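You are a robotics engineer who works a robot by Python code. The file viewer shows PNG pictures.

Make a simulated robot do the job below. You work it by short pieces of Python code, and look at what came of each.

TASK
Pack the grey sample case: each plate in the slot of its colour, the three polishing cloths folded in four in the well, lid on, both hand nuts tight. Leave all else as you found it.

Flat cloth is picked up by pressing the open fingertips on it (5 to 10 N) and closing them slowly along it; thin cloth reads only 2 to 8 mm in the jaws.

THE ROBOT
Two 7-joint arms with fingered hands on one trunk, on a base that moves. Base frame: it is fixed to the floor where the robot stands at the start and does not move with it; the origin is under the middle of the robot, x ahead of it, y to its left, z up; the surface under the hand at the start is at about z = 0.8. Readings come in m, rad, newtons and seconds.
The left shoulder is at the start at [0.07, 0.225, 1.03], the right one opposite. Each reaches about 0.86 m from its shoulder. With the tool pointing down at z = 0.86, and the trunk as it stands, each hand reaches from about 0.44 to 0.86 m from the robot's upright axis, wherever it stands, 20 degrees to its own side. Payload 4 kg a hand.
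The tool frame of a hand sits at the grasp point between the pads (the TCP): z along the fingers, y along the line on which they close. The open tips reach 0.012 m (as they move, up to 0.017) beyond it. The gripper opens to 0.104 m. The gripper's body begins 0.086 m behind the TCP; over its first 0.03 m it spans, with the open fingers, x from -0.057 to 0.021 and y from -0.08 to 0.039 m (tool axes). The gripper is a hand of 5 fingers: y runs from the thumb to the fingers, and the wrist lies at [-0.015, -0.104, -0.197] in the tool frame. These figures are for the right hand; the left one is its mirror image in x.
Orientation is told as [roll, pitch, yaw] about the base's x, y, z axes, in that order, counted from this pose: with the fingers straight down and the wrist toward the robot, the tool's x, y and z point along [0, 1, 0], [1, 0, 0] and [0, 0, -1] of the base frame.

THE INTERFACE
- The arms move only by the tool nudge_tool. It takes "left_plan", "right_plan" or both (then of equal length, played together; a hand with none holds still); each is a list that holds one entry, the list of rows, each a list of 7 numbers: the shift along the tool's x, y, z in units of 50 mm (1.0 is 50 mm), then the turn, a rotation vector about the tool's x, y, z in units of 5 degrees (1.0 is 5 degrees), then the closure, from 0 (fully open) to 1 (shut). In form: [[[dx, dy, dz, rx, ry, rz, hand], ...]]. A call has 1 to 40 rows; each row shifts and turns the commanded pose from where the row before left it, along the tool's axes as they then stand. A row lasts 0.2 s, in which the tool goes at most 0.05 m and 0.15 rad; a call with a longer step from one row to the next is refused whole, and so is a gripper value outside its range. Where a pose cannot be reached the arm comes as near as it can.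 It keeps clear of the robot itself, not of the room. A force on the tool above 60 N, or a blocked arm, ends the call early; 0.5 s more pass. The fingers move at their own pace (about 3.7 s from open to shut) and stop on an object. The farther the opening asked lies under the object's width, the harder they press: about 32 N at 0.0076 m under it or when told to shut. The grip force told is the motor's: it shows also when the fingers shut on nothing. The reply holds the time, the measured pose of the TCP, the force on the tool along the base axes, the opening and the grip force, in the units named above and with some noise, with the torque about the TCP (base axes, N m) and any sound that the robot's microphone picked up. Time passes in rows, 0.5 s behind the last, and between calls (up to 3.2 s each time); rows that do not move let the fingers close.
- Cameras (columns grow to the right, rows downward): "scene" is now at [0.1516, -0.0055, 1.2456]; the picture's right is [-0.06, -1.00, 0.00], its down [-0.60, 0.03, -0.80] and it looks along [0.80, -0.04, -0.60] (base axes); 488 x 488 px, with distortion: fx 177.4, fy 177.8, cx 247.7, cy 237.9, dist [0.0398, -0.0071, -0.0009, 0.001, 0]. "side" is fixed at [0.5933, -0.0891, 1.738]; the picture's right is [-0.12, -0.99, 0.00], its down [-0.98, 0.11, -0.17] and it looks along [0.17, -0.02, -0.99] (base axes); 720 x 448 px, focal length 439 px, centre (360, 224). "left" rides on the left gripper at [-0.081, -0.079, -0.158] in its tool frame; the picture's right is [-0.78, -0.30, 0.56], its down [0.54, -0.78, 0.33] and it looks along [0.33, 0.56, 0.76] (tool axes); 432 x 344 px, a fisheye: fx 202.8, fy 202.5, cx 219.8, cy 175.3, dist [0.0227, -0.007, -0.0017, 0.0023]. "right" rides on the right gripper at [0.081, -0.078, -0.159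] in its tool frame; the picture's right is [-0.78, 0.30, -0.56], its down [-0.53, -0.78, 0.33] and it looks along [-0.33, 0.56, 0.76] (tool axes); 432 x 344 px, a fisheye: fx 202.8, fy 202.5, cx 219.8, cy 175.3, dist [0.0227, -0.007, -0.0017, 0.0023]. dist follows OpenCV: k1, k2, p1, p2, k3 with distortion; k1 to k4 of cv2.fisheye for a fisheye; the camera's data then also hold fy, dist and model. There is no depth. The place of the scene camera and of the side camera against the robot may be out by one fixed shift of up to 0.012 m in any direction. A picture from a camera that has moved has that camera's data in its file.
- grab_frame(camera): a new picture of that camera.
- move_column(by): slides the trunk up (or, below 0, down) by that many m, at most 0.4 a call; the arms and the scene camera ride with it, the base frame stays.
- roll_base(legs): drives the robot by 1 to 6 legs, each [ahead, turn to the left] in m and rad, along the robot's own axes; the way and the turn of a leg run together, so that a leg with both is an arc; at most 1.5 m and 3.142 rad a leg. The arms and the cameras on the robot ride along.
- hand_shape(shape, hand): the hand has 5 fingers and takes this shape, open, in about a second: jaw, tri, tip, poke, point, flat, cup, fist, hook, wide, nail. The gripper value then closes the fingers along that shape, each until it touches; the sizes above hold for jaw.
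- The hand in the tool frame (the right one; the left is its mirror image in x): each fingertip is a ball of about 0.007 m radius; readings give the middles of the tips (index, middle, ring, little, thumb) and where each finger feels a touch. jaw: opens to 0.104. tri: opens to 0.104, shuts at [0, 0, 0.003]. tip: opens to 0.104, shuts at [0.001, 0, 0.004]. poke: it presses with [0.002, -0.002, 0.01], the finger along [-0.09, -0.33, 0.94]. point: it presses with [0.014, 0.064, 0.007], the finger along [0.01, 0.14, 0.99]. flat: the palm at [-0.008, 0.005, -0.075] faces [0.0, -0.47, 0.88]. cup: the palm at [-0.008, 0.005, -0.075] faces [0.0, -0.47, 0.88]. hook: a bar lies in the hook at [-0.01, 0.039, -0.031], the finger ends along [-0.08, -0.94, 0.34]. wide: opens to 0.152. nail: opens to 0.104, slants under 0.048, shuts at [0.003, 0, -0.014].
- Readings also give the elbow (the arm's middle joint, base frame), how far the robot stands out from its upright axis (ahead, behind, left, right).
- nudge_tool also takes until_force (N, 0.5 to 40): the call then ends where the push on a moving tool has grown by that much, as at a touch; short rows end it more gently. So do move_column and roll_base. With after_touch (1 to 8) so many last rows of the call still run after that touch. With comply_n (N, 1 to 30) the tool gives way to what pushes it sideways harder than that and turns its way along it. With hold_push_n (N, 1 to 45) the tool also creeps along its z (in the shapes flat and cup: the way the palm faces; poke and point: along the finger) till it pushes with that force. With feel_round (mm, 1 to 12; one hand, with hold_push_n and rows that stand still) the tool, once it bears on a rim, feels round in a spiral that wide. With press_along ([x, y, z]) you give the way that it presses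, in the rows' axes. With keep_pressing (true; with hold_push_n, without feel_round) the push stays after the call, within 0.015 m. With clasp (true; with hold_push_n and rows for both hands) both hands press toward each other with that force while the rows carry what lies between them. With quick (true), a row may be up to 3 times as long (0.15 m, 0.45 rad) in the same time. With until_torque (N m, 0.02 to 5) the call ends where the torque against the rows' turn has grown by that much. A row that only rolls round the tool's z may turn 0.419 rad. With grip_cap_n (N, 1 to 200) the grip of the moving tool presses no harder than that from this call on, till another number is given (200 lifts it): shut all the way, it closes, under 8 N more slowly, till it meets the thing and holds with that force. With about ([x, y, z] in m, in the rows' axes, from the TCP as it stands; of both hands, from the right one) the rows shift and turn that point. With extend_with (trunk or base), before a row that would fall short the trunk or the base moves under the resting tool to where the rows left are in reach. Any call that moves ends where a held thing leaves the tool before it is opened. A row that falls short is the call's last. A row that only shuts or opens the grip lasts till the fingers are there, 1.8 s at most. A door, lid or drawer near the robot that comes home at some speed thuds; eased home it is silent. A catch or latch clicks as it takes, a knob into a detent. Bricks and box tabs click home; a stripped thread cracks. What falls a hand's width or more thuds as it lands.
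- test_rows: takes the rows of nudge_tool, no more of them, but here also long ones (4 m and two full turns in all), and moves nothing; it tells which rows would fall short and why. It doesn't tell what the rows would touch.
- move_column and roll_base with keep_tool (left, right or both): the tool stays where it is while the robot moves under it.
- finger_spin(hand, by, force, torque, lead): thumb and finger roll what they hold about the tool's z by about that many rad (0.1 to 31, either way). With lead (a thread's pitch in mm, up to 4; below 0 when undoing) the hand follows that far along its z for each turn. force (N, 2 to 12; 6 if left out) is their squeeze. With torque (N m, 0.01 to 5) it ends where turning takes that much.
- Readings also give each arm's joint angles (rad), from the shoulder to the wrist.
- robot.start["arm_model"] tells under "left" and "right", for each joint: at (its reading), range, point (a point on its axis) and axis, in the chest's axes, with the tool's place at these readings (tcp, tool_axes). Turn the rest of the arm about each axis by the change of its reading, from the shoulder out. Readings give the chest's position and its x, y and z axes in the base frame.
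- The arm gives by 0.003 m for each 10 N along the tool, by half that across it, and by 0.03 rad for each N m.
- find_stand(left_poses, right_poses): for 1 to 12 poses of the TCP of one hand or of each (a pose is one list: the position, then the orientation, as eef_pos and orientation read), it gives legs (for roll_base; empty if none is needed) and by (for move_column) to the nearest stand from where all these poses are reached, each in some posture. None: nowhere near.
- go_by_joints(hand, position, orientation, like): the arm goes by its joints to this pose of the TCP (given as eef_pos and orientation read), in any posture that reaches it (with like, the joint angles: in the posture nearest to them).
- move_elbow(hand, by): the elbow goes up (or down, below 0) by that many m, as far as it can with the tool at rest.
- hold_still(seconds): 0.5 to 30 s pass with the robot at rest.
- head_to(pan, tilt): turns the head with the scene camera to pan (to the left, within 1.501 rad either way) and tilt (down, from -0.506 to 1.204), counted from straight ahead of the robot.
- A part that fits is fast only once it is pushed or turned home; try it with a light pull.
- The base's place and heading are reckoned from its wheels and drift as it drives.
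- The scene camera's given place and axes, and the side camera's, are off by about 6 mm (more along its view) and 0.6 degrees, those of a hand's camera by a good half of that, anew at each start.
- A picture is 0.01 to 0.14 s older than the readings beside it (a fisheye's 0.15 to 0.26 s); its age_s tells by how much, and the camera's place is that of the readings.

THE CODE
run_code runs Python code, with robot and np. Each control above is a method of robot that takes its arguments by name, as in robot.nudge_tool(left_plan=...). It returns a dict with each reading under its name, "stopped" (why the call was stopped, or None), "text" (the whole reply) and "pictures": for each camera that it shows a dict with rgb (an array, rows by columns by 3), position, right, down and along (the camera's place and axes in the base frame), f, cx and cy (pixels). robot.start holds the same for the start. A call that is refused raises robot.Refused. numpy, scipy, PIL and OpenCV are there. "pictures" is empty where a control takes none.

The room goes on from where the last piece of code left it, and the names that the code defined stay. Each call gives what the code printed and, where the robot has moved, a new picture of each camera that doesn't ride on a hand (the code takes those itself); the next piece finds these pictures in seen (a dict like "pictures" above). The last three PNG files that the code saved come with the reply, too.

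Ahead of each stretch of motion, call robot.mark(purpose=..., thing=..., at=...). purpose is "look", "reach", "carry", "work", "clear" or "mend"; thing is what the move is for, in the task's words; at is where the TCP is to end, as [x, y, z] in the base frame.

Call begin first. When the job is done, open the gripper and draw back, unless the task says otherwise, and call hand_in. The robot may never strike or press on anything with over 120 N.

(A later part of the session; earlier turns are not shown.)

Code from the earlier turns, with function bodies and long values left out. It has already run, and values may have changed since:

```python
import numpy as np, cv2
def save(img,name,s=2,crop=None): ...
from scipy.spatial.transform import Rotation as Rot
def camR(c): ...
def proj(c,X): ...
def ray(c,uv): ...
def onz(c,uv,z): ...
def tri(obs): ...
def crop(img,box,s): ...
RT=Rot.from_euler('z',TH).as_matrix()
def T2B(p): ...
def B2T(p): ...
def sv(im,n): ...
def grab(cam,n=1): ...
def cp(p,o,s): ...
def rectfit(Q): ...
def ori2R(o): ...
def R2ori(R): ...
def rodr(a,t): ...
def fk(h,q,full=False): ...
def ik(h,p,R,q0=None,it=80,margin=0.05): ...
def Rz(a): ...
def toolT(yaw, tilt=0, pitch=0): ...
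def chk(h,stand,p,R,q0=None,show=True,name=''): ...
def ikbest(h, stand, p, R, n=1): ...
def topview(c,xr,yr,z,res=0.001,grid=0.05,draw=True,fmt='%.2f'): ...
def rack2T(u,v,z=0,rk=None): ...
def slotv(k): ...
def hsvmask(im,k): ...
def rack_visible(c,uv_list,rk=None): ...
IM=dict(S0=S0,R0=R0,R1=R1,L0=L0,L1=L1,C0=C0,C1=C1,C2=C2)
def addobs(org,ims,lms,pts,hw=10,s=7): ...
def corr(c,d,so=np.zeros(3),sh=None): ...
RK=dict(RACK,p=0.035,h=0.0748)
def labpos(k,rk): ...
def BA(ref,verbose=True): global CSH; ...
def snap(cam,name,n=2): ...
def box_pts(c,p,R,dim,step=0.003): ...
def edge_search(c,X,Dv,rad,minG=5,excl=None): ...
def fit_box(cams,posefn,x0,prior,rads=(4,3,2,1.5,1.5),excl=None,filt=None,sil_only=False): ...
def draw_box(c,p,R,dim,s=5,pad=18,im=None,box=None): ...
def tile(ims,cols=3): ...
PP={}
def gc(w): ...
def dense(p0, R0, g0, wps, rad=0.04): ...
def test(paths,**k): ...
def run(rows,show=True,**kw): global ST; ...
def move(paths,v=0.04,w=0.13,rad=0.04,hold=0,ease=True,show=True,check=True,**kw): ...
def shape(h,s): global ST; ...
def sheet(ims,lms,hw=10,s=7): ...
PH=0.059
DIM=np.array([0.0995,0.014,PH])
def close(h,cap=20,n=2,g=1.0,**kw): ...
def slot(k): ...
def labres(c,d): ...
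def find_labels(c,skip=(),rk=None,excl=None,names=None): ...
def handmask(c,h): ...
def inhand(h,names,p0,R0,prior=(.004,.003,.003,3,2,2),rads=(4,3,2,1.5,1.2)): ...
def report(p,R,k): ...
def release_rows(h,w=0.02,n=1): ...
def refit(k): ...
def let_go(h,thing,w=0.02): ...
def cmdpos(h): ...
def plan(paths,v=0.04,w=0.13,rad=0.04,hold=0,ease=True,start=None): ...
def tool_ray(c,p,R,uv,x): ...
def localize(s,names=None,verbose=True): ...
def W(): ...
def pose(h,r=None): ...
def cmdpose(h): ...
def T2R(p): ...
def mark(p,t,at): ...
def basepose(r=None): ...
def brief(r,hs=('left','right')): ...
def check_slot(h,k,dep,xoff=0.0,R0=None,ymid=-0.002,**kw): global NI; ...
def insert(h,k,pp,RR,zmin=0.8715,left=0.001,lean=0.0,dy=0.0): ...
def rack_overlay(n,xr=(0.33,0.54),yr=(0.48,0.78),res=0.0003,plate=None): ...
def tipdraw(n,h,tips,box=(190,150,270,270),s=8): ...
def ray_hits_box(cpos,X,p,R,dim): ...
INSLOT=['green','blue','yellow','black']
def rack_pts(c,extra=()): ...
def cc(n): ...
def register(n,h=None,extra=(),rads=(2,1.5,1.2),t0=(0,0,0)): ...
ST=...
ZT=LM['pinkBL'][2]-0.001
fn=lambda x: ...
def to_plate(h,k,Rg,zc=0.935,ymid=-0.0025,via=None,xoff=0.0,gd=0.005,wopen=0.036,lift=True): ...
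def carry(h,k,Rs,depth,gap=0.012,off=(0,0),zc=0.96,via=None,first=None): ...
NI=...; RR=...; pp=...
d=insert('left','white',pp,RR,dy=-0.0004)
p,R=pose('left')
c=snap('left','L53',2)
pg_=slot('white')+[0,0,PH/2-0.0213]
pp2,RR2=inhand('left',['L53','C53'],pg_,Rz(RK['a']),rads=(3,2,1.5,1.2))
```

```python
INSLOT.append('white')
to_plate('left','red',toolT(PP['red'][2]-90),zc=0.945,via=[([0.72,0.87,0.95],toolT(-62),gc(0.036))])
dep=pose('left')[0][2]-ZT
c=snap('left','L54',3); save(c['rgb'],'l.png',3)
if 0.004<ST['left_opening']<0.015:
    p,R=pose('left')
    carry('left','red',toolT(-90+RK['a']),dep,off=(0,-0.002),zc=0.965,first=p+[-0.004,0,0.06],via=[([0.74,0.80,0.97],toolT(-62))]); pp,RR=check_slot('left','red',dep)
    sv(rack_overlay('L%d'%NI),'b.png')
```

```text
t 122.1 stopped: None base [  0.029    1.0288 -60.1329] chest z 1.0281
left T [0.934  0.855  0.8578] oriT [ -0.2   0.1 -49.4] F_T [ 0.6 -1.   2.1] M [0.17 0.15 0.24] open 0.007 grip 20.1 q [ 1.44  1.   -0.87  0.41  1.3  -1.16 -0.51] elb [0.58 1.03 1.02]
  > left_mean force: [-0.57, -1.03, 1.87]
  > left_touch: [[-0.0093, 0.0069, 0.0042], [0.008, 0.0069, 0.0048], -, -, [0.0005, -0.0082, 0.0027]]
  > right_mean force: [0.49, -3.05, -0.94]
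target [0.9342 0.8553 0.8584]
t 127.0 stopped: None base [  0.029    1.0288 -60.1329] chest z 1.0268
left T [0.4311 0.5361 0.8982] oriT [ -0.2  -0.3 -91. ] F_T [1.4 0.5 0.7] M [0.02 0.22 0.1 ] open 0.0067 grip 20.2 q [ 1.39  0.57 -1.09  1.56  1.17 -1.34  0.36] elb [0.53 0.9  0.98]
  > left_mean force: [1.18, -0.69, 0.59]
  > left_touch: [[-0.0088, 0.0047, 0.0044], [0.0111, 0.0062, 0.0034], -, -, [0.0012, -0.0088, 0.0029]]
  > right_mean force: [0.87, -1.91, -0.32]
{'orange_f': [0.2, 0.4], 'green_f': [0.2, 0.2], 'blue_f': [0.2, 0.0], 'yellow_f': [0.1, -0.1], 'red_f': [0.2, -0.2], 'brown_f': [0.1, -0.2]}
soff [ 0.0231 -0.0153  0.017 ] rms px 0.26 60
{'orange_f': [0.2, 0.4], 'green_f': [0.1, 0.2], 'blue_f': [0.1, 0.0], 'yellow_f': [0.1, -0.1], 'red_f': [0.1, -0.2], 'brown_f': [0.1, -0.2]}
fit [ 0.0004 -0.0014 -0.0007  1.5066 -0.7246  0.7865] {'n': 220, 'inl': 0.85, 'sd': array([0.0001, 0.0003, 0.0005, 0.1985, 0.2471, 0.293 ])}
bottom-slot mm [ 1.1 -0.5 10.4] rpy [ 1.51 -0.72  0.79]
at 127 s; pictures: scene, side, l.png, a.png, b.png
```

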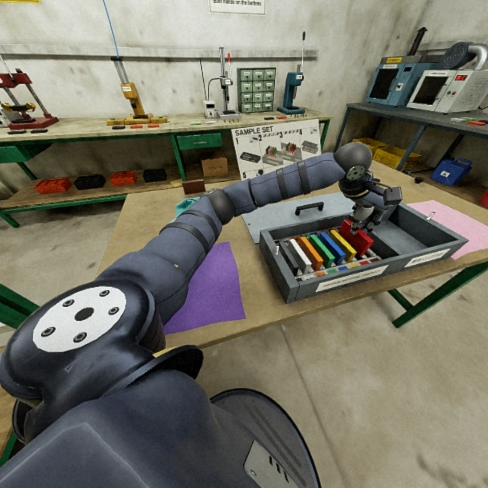

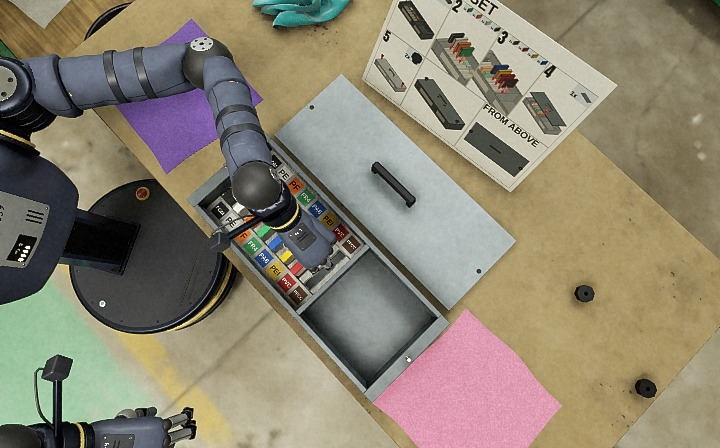

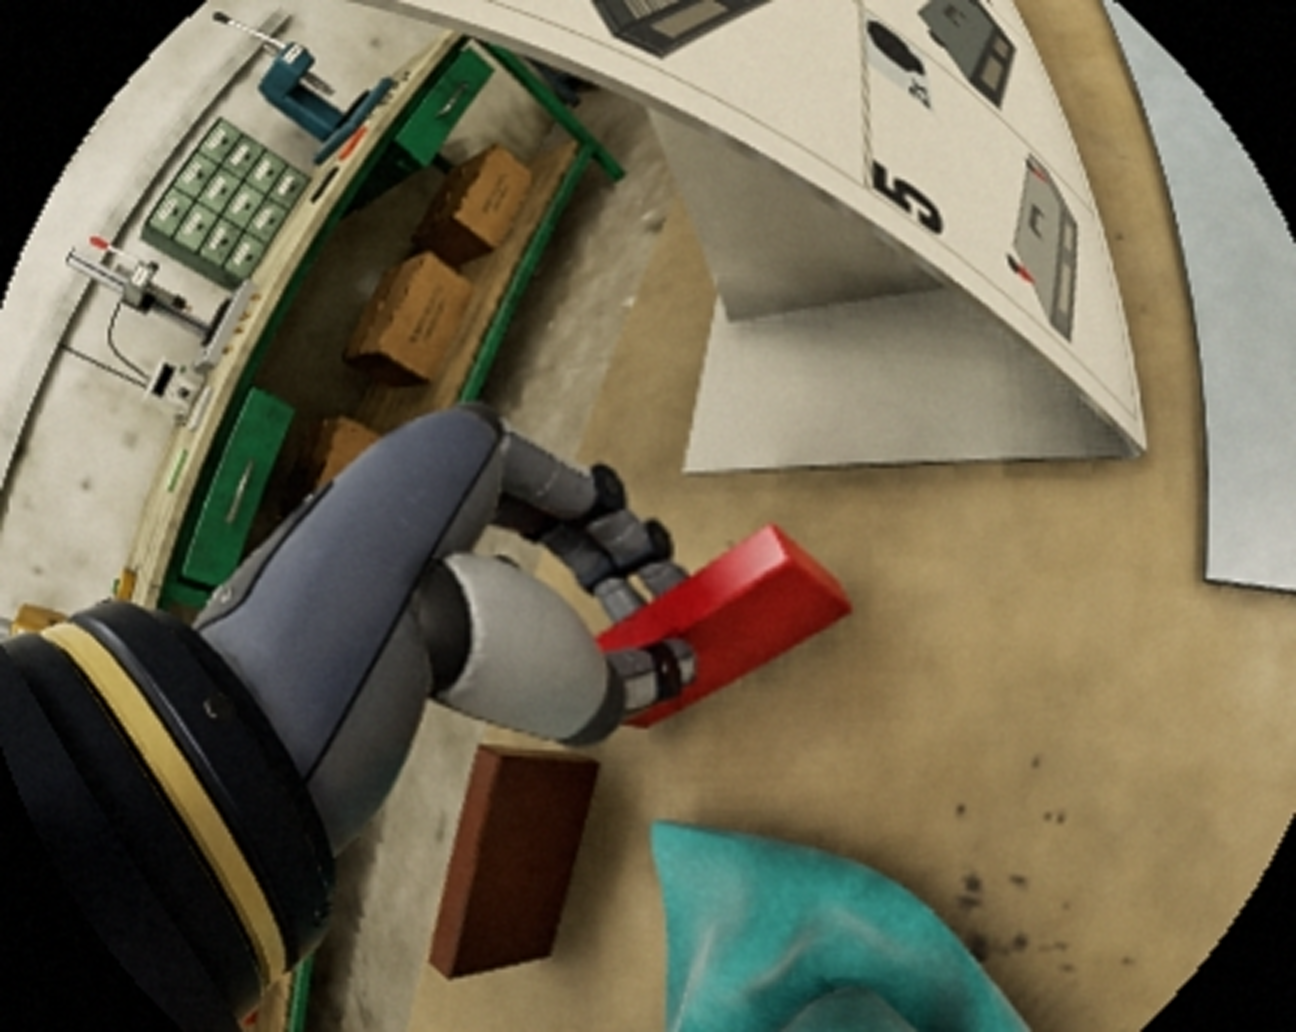

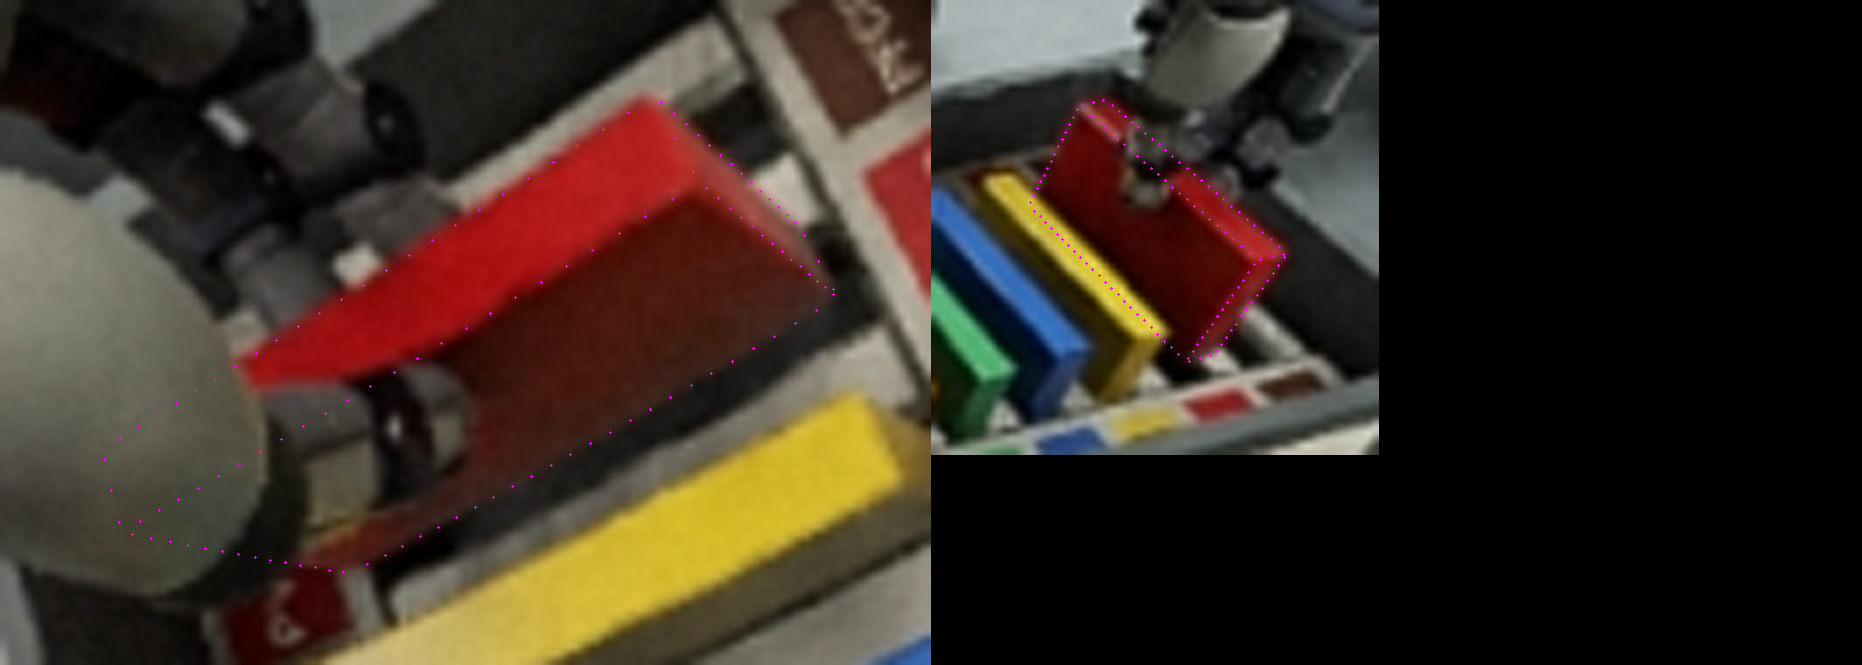

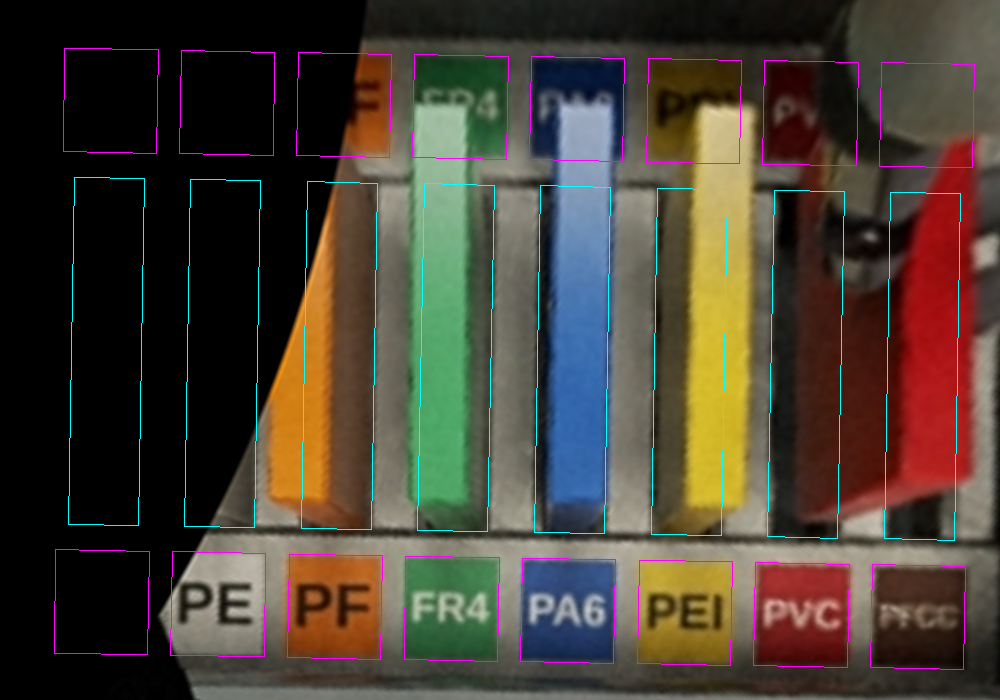

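```python
fn=lambda x:(np.array([x[0],x[1],ZT+PH/2]),Rz(x[2]),DIM)
x,info=fit_box([cc('L54'),cc('L50')],fn,PP['brown'],np.array([.008,.008,5]),rads=(3,2,1.5,1.2)); print(x,info,PP['brown']); PP['brown']=x
d=insert('left','red',pp,RR,zmin=0.869)
if d<-0.009:
    let_go('left','red plate',0.018); print(ST['left_opening'],ST['left_grasp_force']); INSLOT.append('red')
    to_plate('left','brown',toolT(PP['brown'][2]-90,0,-5),zc=0.945,via=[([0.70,0.84,0.95],toolT(-40,0,-3),gc(0.036))])
    dep=pose('left')[0][2]-ZT
c=snap('left','L55',3); save(c['rgb'],'l.png',3)
```

```text
[ 0.9876  0.9647 92.2761] {'n': 322, 'inl': 0.92, 'sd': array([0.0001, 0.0001, 0.1472])} [ 0.9885  0.9642 91.8712]
t 128.7 stopped: None base [  0.0289   1.0287 -60.1295] chest z 1.0274
left T [0.431  0.5375 0.8682] oriT [ -0.6  -1.5 -91.8] F_T [ 0.2 -1.3 -0.3] M [0.12 0.09 0.17] open 0.0065 grip 19.7 q [ 1.33  0.61 -1.11  1.6   1.15 -1.26  0.36] elb [0.54 0.91 0.97]
  > left_touch: [[-0.0095, 0.0054, 0.0036], [0.0108, 0.0045, 0.0044], -, -, [0.0002, -0.0102, 0.0033]]
wanted z 0.869 bottom over rack top -0.0206
0.0196 0.1
t 136.8 stopped: None base [  0.0289   1.0287 -60.1295] chest z 1.0281
left T [0.9885 0.9649 0.8576] oriT [-0.  -5.   2.2] F_T [0.6 0.4 1.9] M [-0.12  0.26  0.17] open 0.0079 grip 20.2 q [ 1.31  1.17 -0.93  0.67  0.8  -1.1   0.59] elb [0.58 1.09 1.  ]
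  > left_mean force: [0.67, -0.28, 1.79]
  > left_touch: [[-0.0091, 0.0068, 0.0044], [0.009, 0.0062, 0.0028], -, -, [0.0003, -0.0082, 0.003]]
  > right_mean force: [1.07, -2.29, -0.32]
target [0.9886 0.9648 0.8585]
at 137 s; pictures: scene, side, l.png
```

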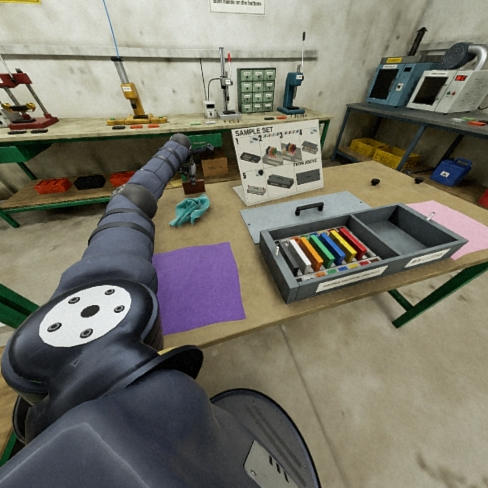

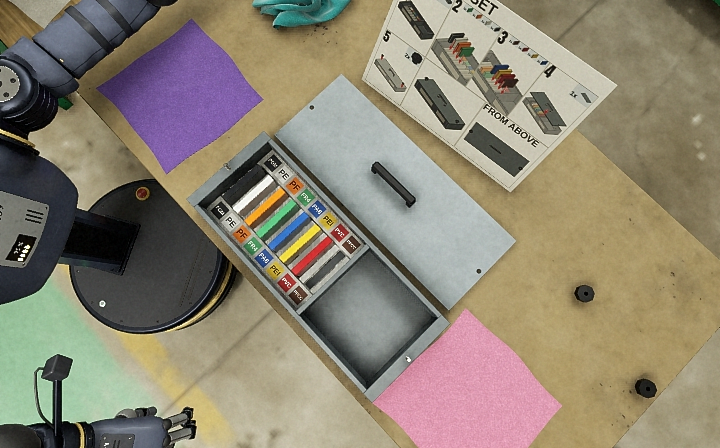

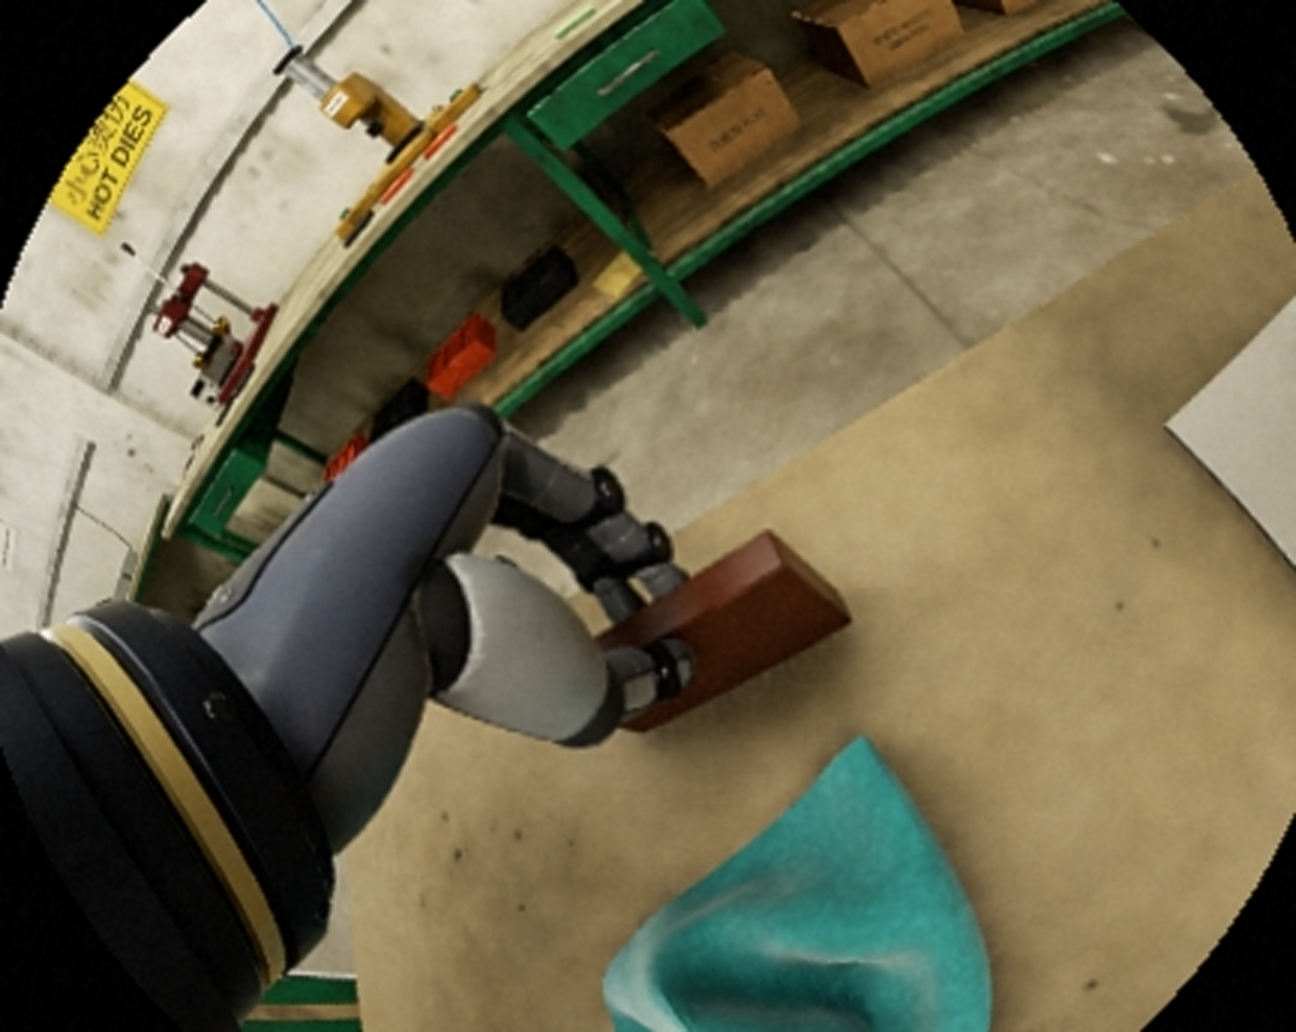

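```python
p,R=pose('left'); mark('carry','brown plate',slot('brown')+[0,0,0.04])
move({'left':[(p+[-0.002,0,0.04],R),([0.945,0.97,0.975],toolT(0,0,-5))]},hold=1,show=False)
c=snap('left','L56',4); save(c['rgb'],'l.png',3)
s=slot('brown')+[0,0.001,0]; Rs=toolT(-90+RK['a'],0,-5)
move({'left':[([0.70,0.83,0.975],toolT(-45,0,-5)),([s[0],s[1],0.965],Rs),(s+[0,0,0.012+dep],Rs)]},rad=0.05,hold=2)
pp,RR=check_slot('left','brown',dep); sv(rack_overlay('L%d'%NI,yr=(0.44,0.74)),'b.png')
```

```text
t 143.3 stopped: None base [  0.0289   1.0287 -60.1295] chest z 1.0225
left T [0.4301 0.5041 0.8981] oriT [ -0.1  -5.2 -91. ] F_T [-0.9 -0.4  0.8] M [ 0.12 -0.07  0.25] open 0.0069 grip 20.3 q [ 1.39  0.53 -1.1   1.5   1.13 -1.24  0.35] elb [0.52 0.89 0.98]
  > left_mean force: [-0.59, 0.66, 0.97]
  > left_touch: [[-0.0092, 0.0063, 0.0038], [0.0082, 0.0067, 0.0031], -, -, [-0.0003, -0.0087, 0.0024]]
  > right_mean force: [-0.82, -1.32, 0.18]
{'green_f': [0.7, 1.0], 'blue_f': [0.6, 0.8], 'yellow_f': [0.6, 0.7], 'red_f': [0.7, 0.5], 'brown_f': [0.6, 0.4]}
soff [ 0.0229 -0.0154  0.0171] rms px 0.3 65
{'green_f': [0.5, 0.9], 'blue_f': [0.5, 0.7], 'yellow_f': [0.5, 0.5], 'red_f': [0.6, 0.4], 'brown_f': [0.5, 0.3]}
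fit [ 0.0004  0.0002 -0.0013  5.8561  1.0482 -1.0712] {'n': 234, 'inl': 0.79, 'sd': array([0.0002, 0.0003, 0.0005, 0.2797, 0.3308, 0.2871])}
bottom-slot mm [-0.6  7.7 10. ] rpy [ 5.86  1.05 -1.07]
at 143 s; pictures: scene, side, l.png, a.png, b.png
```

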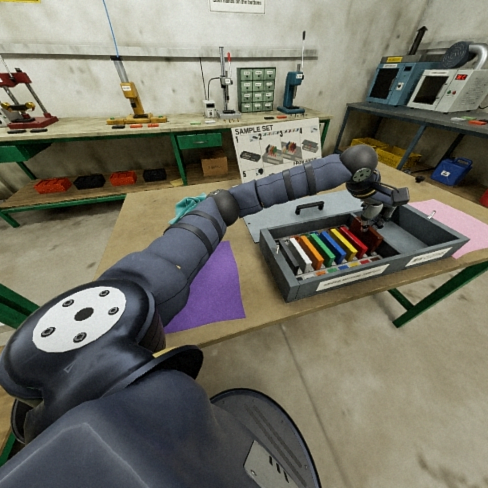

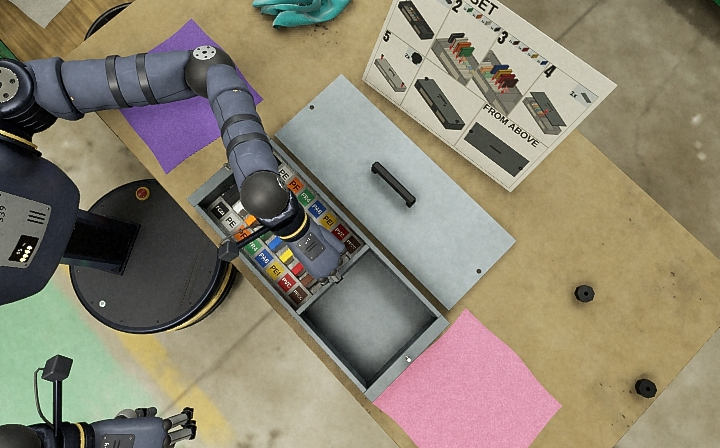

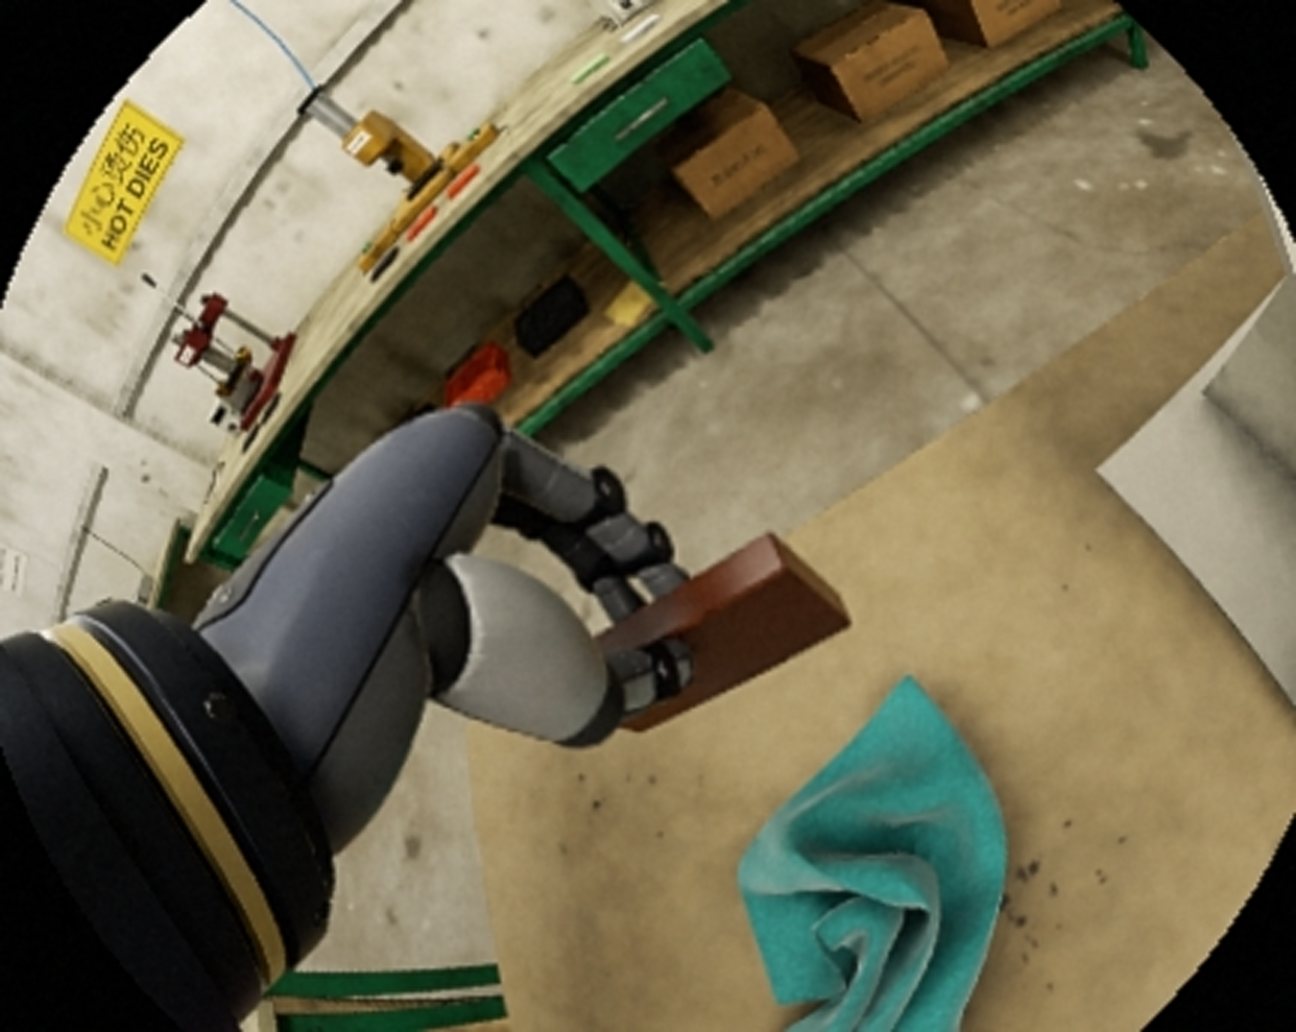

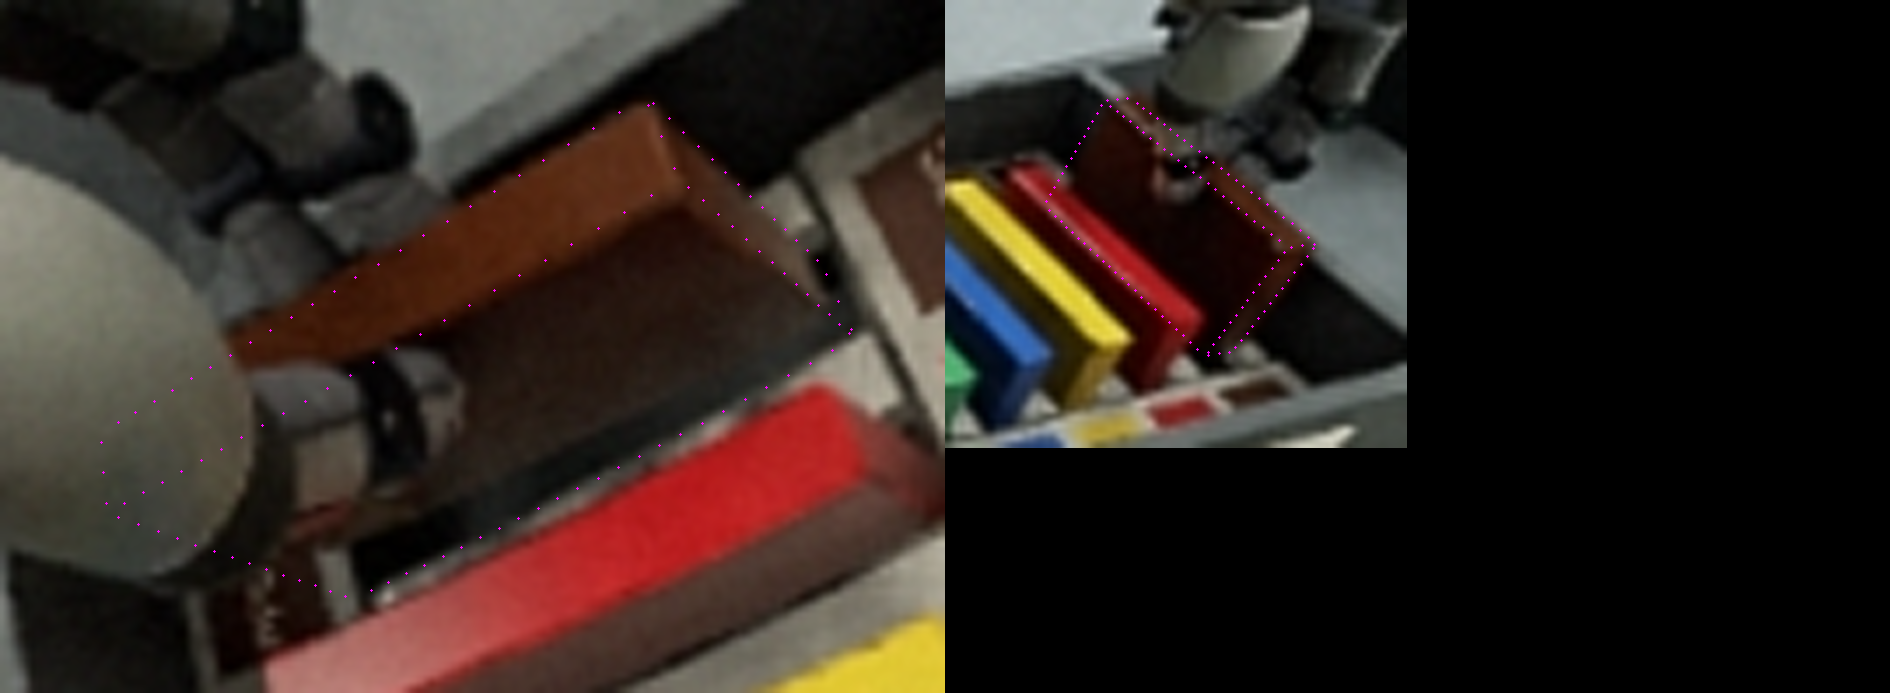

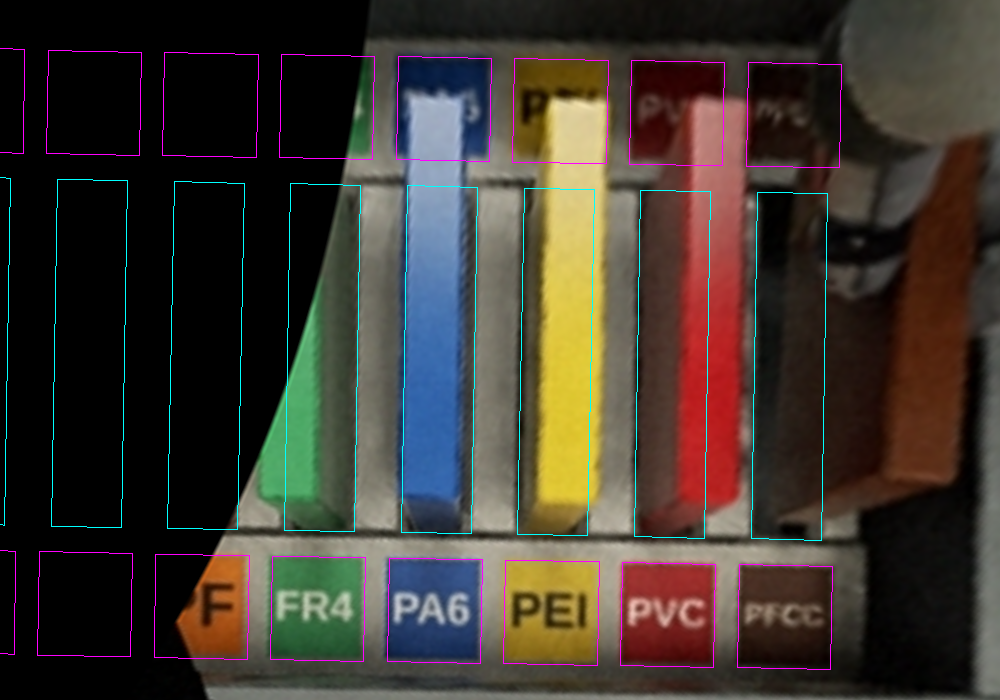

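```python
cA=cc('L56'); cB=cc('L%d'%NI); RA=RT.T@camR(cA); RB=RT.T@camR(cB); pA=B2T(cA['position']); pB=B2T(cB['position'])
D=RB@RA.T
p,R=pose('left'); g0=p+[0,0.001,PH/2-dep]
pa,Ra=inhand('left',['L56'],D.T@(g0-pB)+pA,D.T@Rz(RK['a']),prior=(.003,.002,.001,3,2,2),rads=(4,3,2,1.5,1.2))
pp,RR=D@(pa-pA)+pB,D@Ra; report(pp,RR,'brown')
im=cv2.imread('a.png')[...,::-1]; sv(tile([im[:,:im.shape[1]//2],draw_box(cB,pp,RR,DIM,s=7,pad=14)[0],draw_box(cc('C%d'%NI),pp,RR,DIM,s=7,pad=14)[0]],2),'a.png')
```

```text
fit [ 0.0026 -0.0055 -0.0068  2.2232  0.0219 -1.4385] {'n': 89, 'inl': 0.94, 'sd': array([0.0004, 0.0011, 0.002 , 0.4239, 0.3174, 0.2845])}
bottom-slot mm [ 2.2 -2.2  4.5] rpy [ 2.22  0.02 -1.44]
at 143 s; pictures: a.png
```

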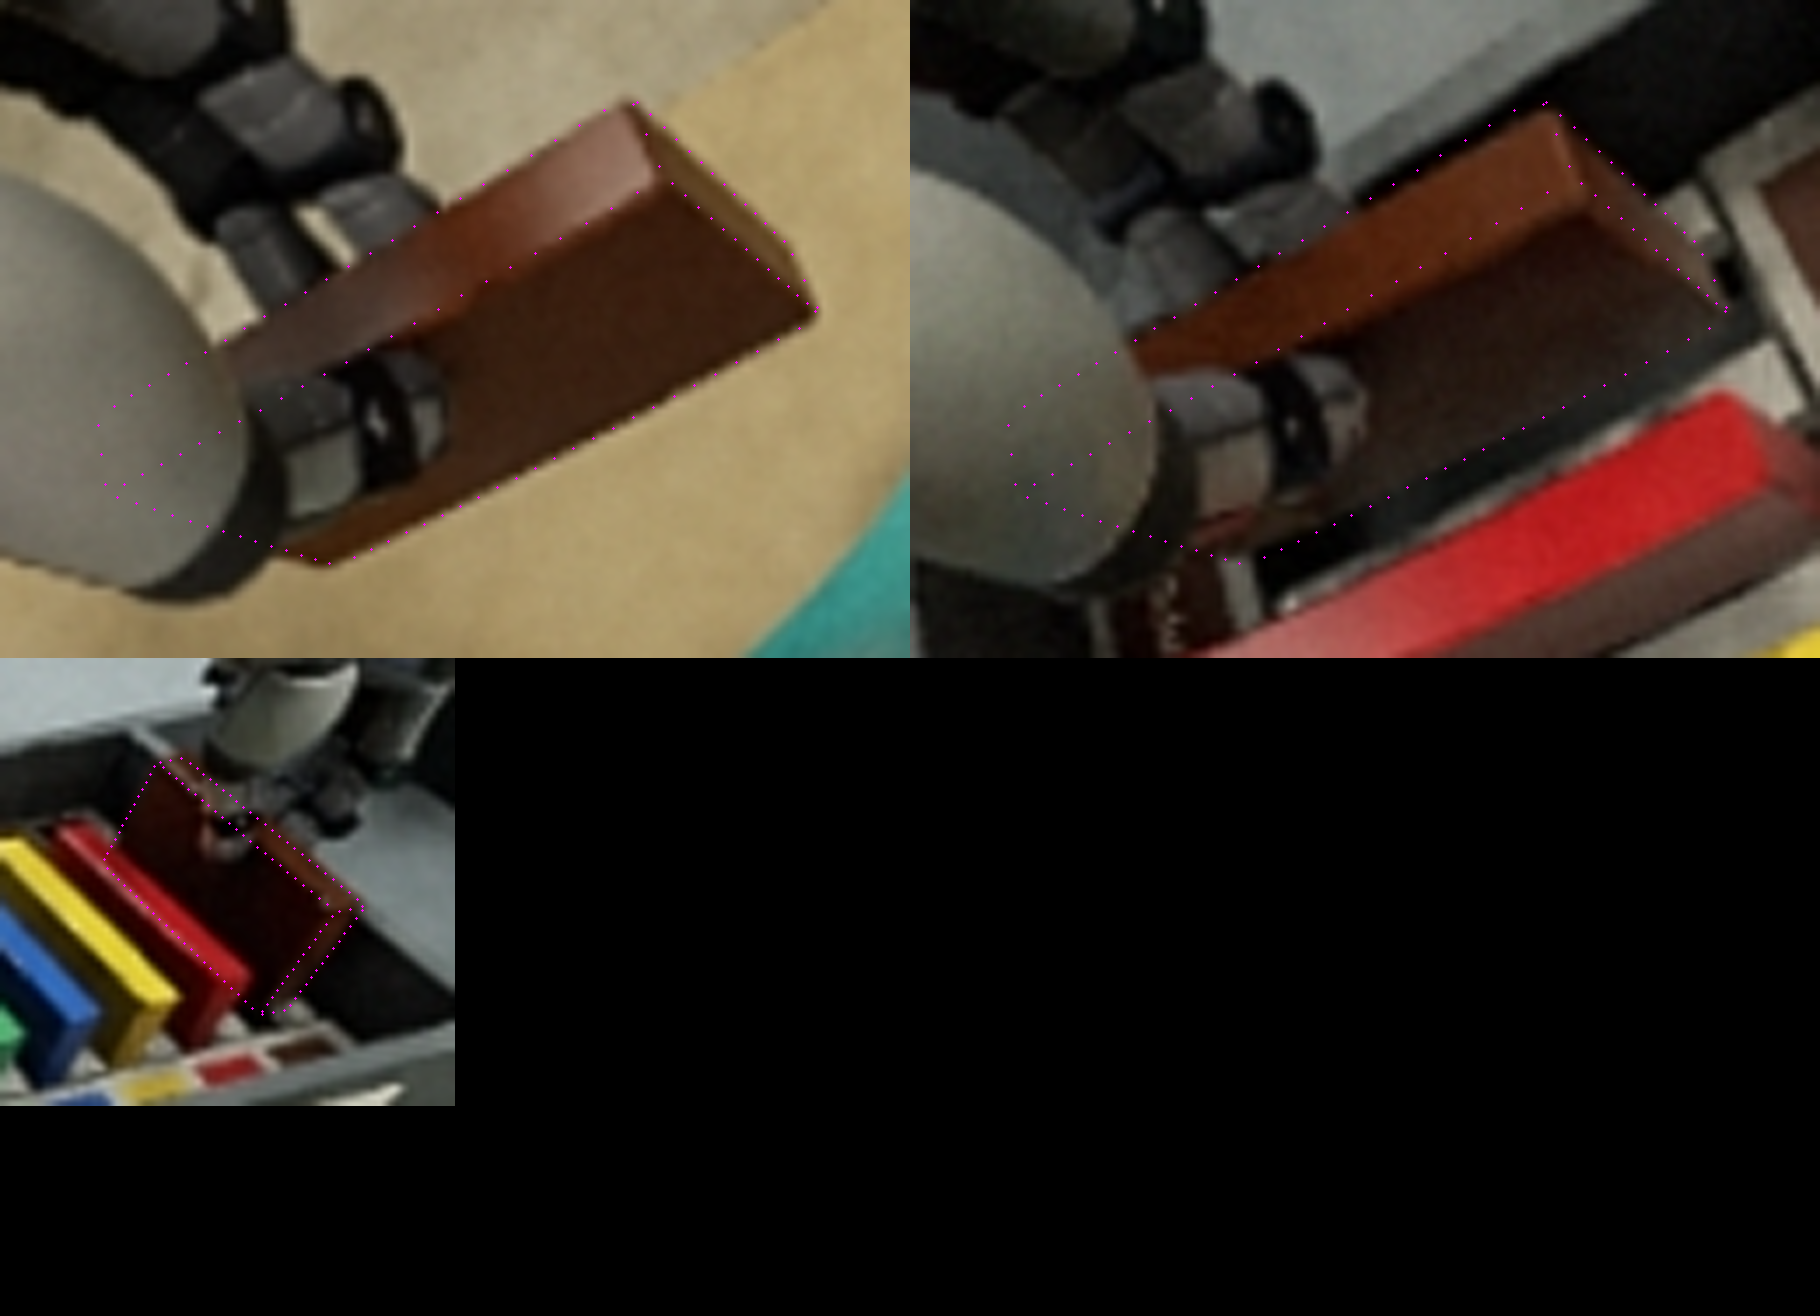

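```python
R0_=Rz(RK['a'])@Rot.from_euler('xyz',[-1,0,-1.8],degrees=True).as_matrix(); g0=slot('brown')+[0,-0.001,0.0105]+R0_[:,2]*PH/2
pp,RR=inhand('left',['L%d'%NI,'C%d'%NI],g0,R0_,prior=(.002,.002,.0004,2,2,2),rads=(2,1.5,1.2,1.0)); report(pp,RR,'brown')
```

```text
fit [ 0.0012  0.0003 -0.0013  0.6092  0.0159 -0.445 ] {'n': 229, 'inl': 0.87, 'sd': array([0.0002, 0.0004, 0.0005, 0.2728, 0.2912, 0.3383])}
bottom-slot mm [ 1.2 -0.3  9.2] rpy [-0.39  0.01 -2.25]
at 143 s; pictures: a.png
```

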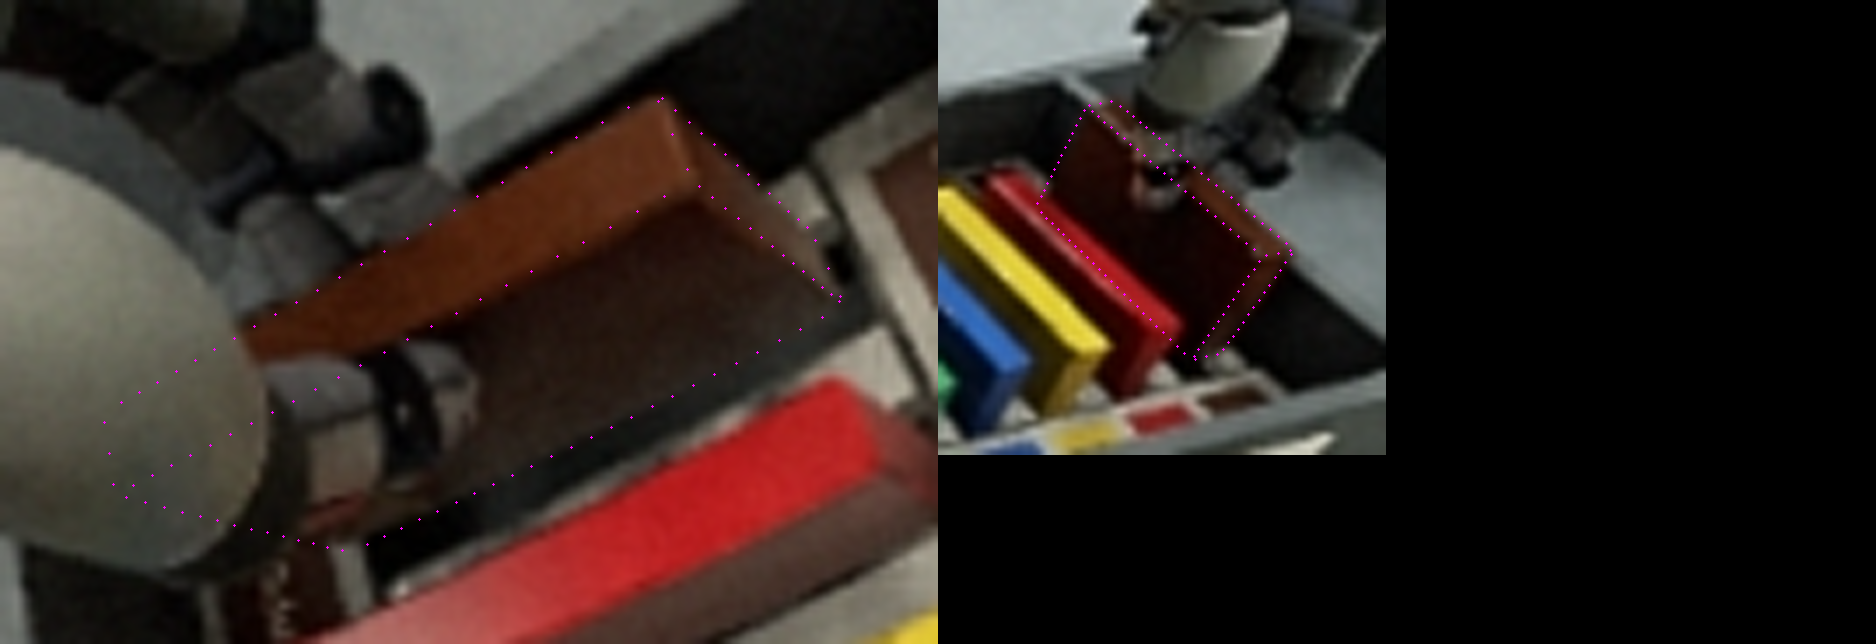

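```python
d=insert('left','brown',pp,RR,zmin=0.8775,lean=-1.5,dy=0.0004)
if d<-0.005:
    p,R=pose('left'); mark('clear','brown plate',p+[0,0,0.05]); run({'left':[[0,0,0,0,0,0,gc(0.018)]]*2}); INSLOT.append('brown')
c=snap('left','L57',2); save(c['rgb'],'l.png',3)
```

```text
t 144.6 stopped: None base [  0.0287   1.0286 -60.1215] chest z 1.0225
left T [0.4292 0.5056 0.878 ] oriT [ -0.1  -6.1 -88.8] F_T [-1.2 -0.4  0.6] M [-0.17 -0.21  0.32] open 0.007 grip 19.4 q [ 1.35  0.55 -1.11  1.54  1.06 -1.21  0.42] elb [0.53 0.89 0.97]
  > left_touch: [[-0.0102, 0.0059, 0.0039], [0.009, 0.0088, 0.0024], -, -, [-0.0004, -0.0084, 0.0028]]
wanted z 0.8775 bottom over rack top -0.0114
t 146.1 stopped: None base [  0.0287   1.0286 -60.1215] chest z 1.0225
left T [0.4289 0.5069 0.8784] oriT [ -0.1  -6.2 -88.7] F_T [-0.9  3.5  3. ] M [-0.15 -0.24  0.33] open 0.0187 grip 0.2 q [ 1.34  0.55 -1.11  1.55  1.06 -1.21  0.42] elb [0.53 0.89 0.97]
  > left_mean force: [0.77, 1.67, 2.05]
  > left_touch: [-, [0.0086, 0.027, 0.0032], -, -, -]
  > right_mean force: [-0.79, -1.28, 0.18]
at 146 s; pictures: scene, side, l.png
```

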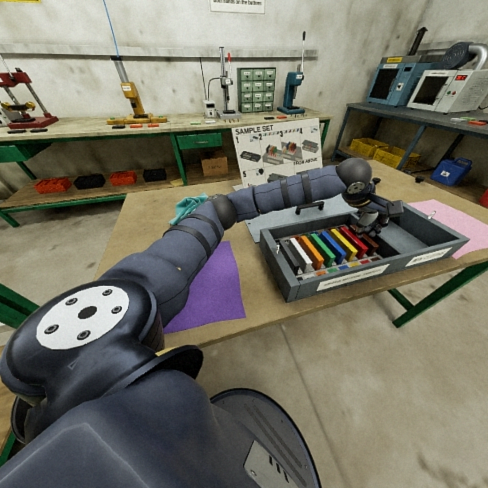

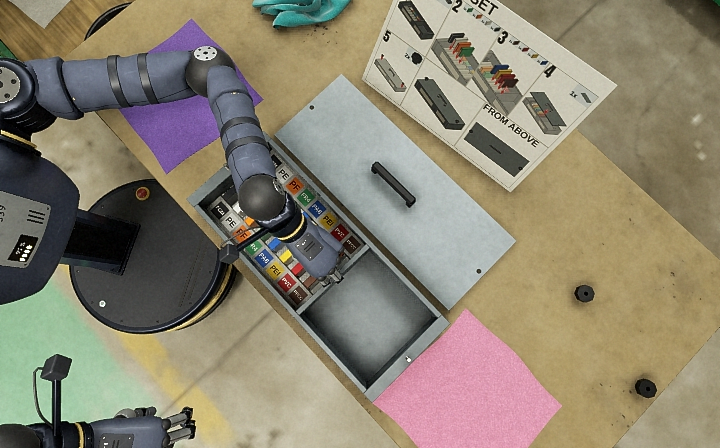

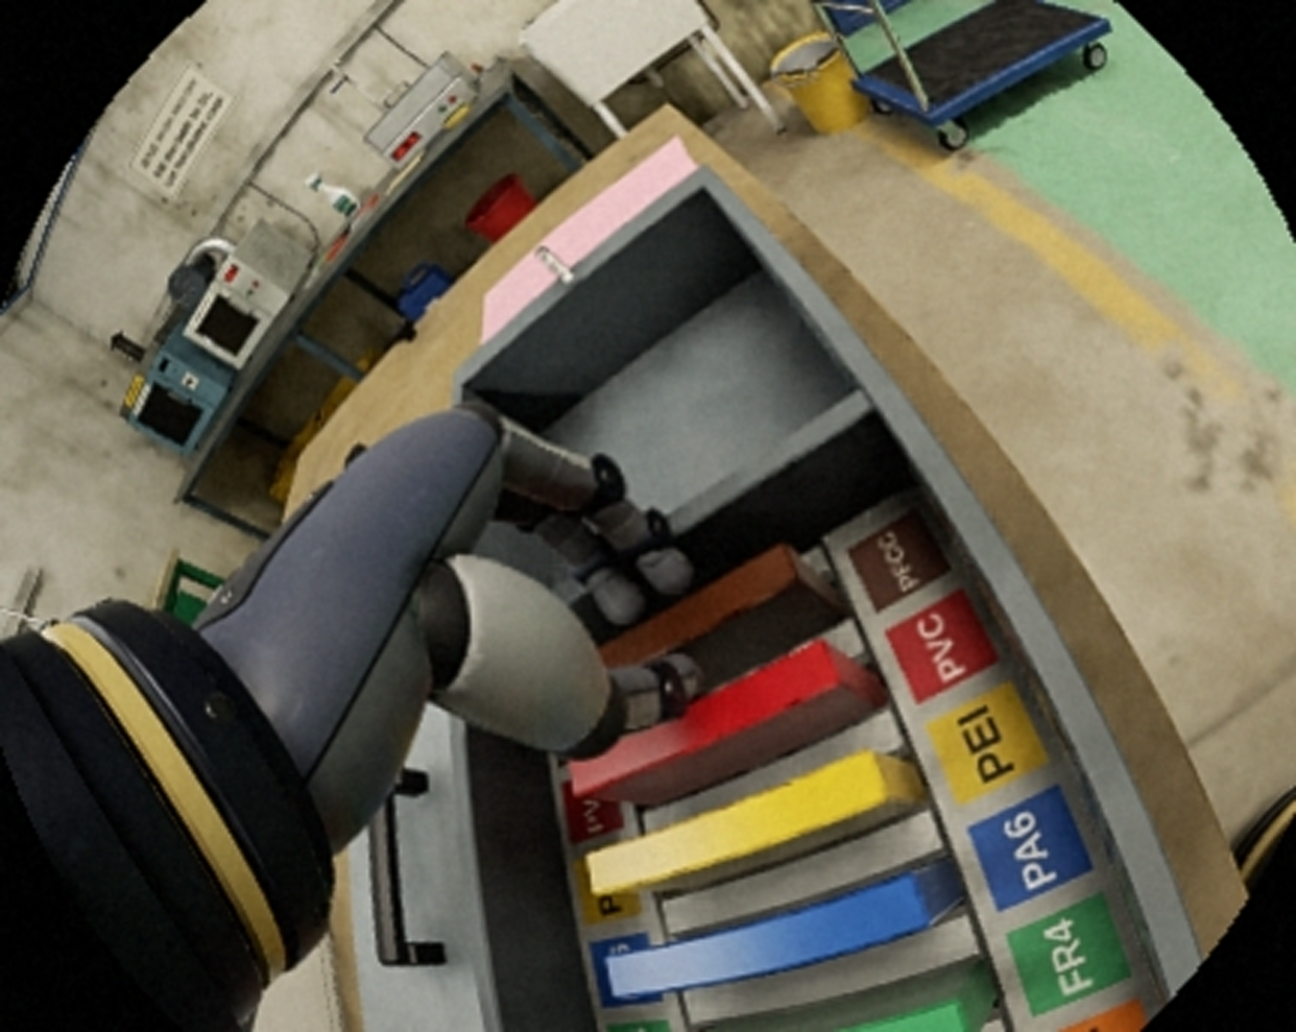

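```python
snap('side','S58',3)
ims=[topview(cc(n),(0.70,0.98),(0.87,1.15),ZT+0.012,0.0004,0.05) for n in ['L51','L56','S58','L55']]
sv(tile(ims,2),'a.png')
sv(np.hstack([crop(IM['L51']['rgb'],(145,250,335,344),5),crop(IM['L56']['rgb'],(235,250,345,344),5)]),'b.png')
```

```text
at 146 s; pictures: a.png, b.png
```

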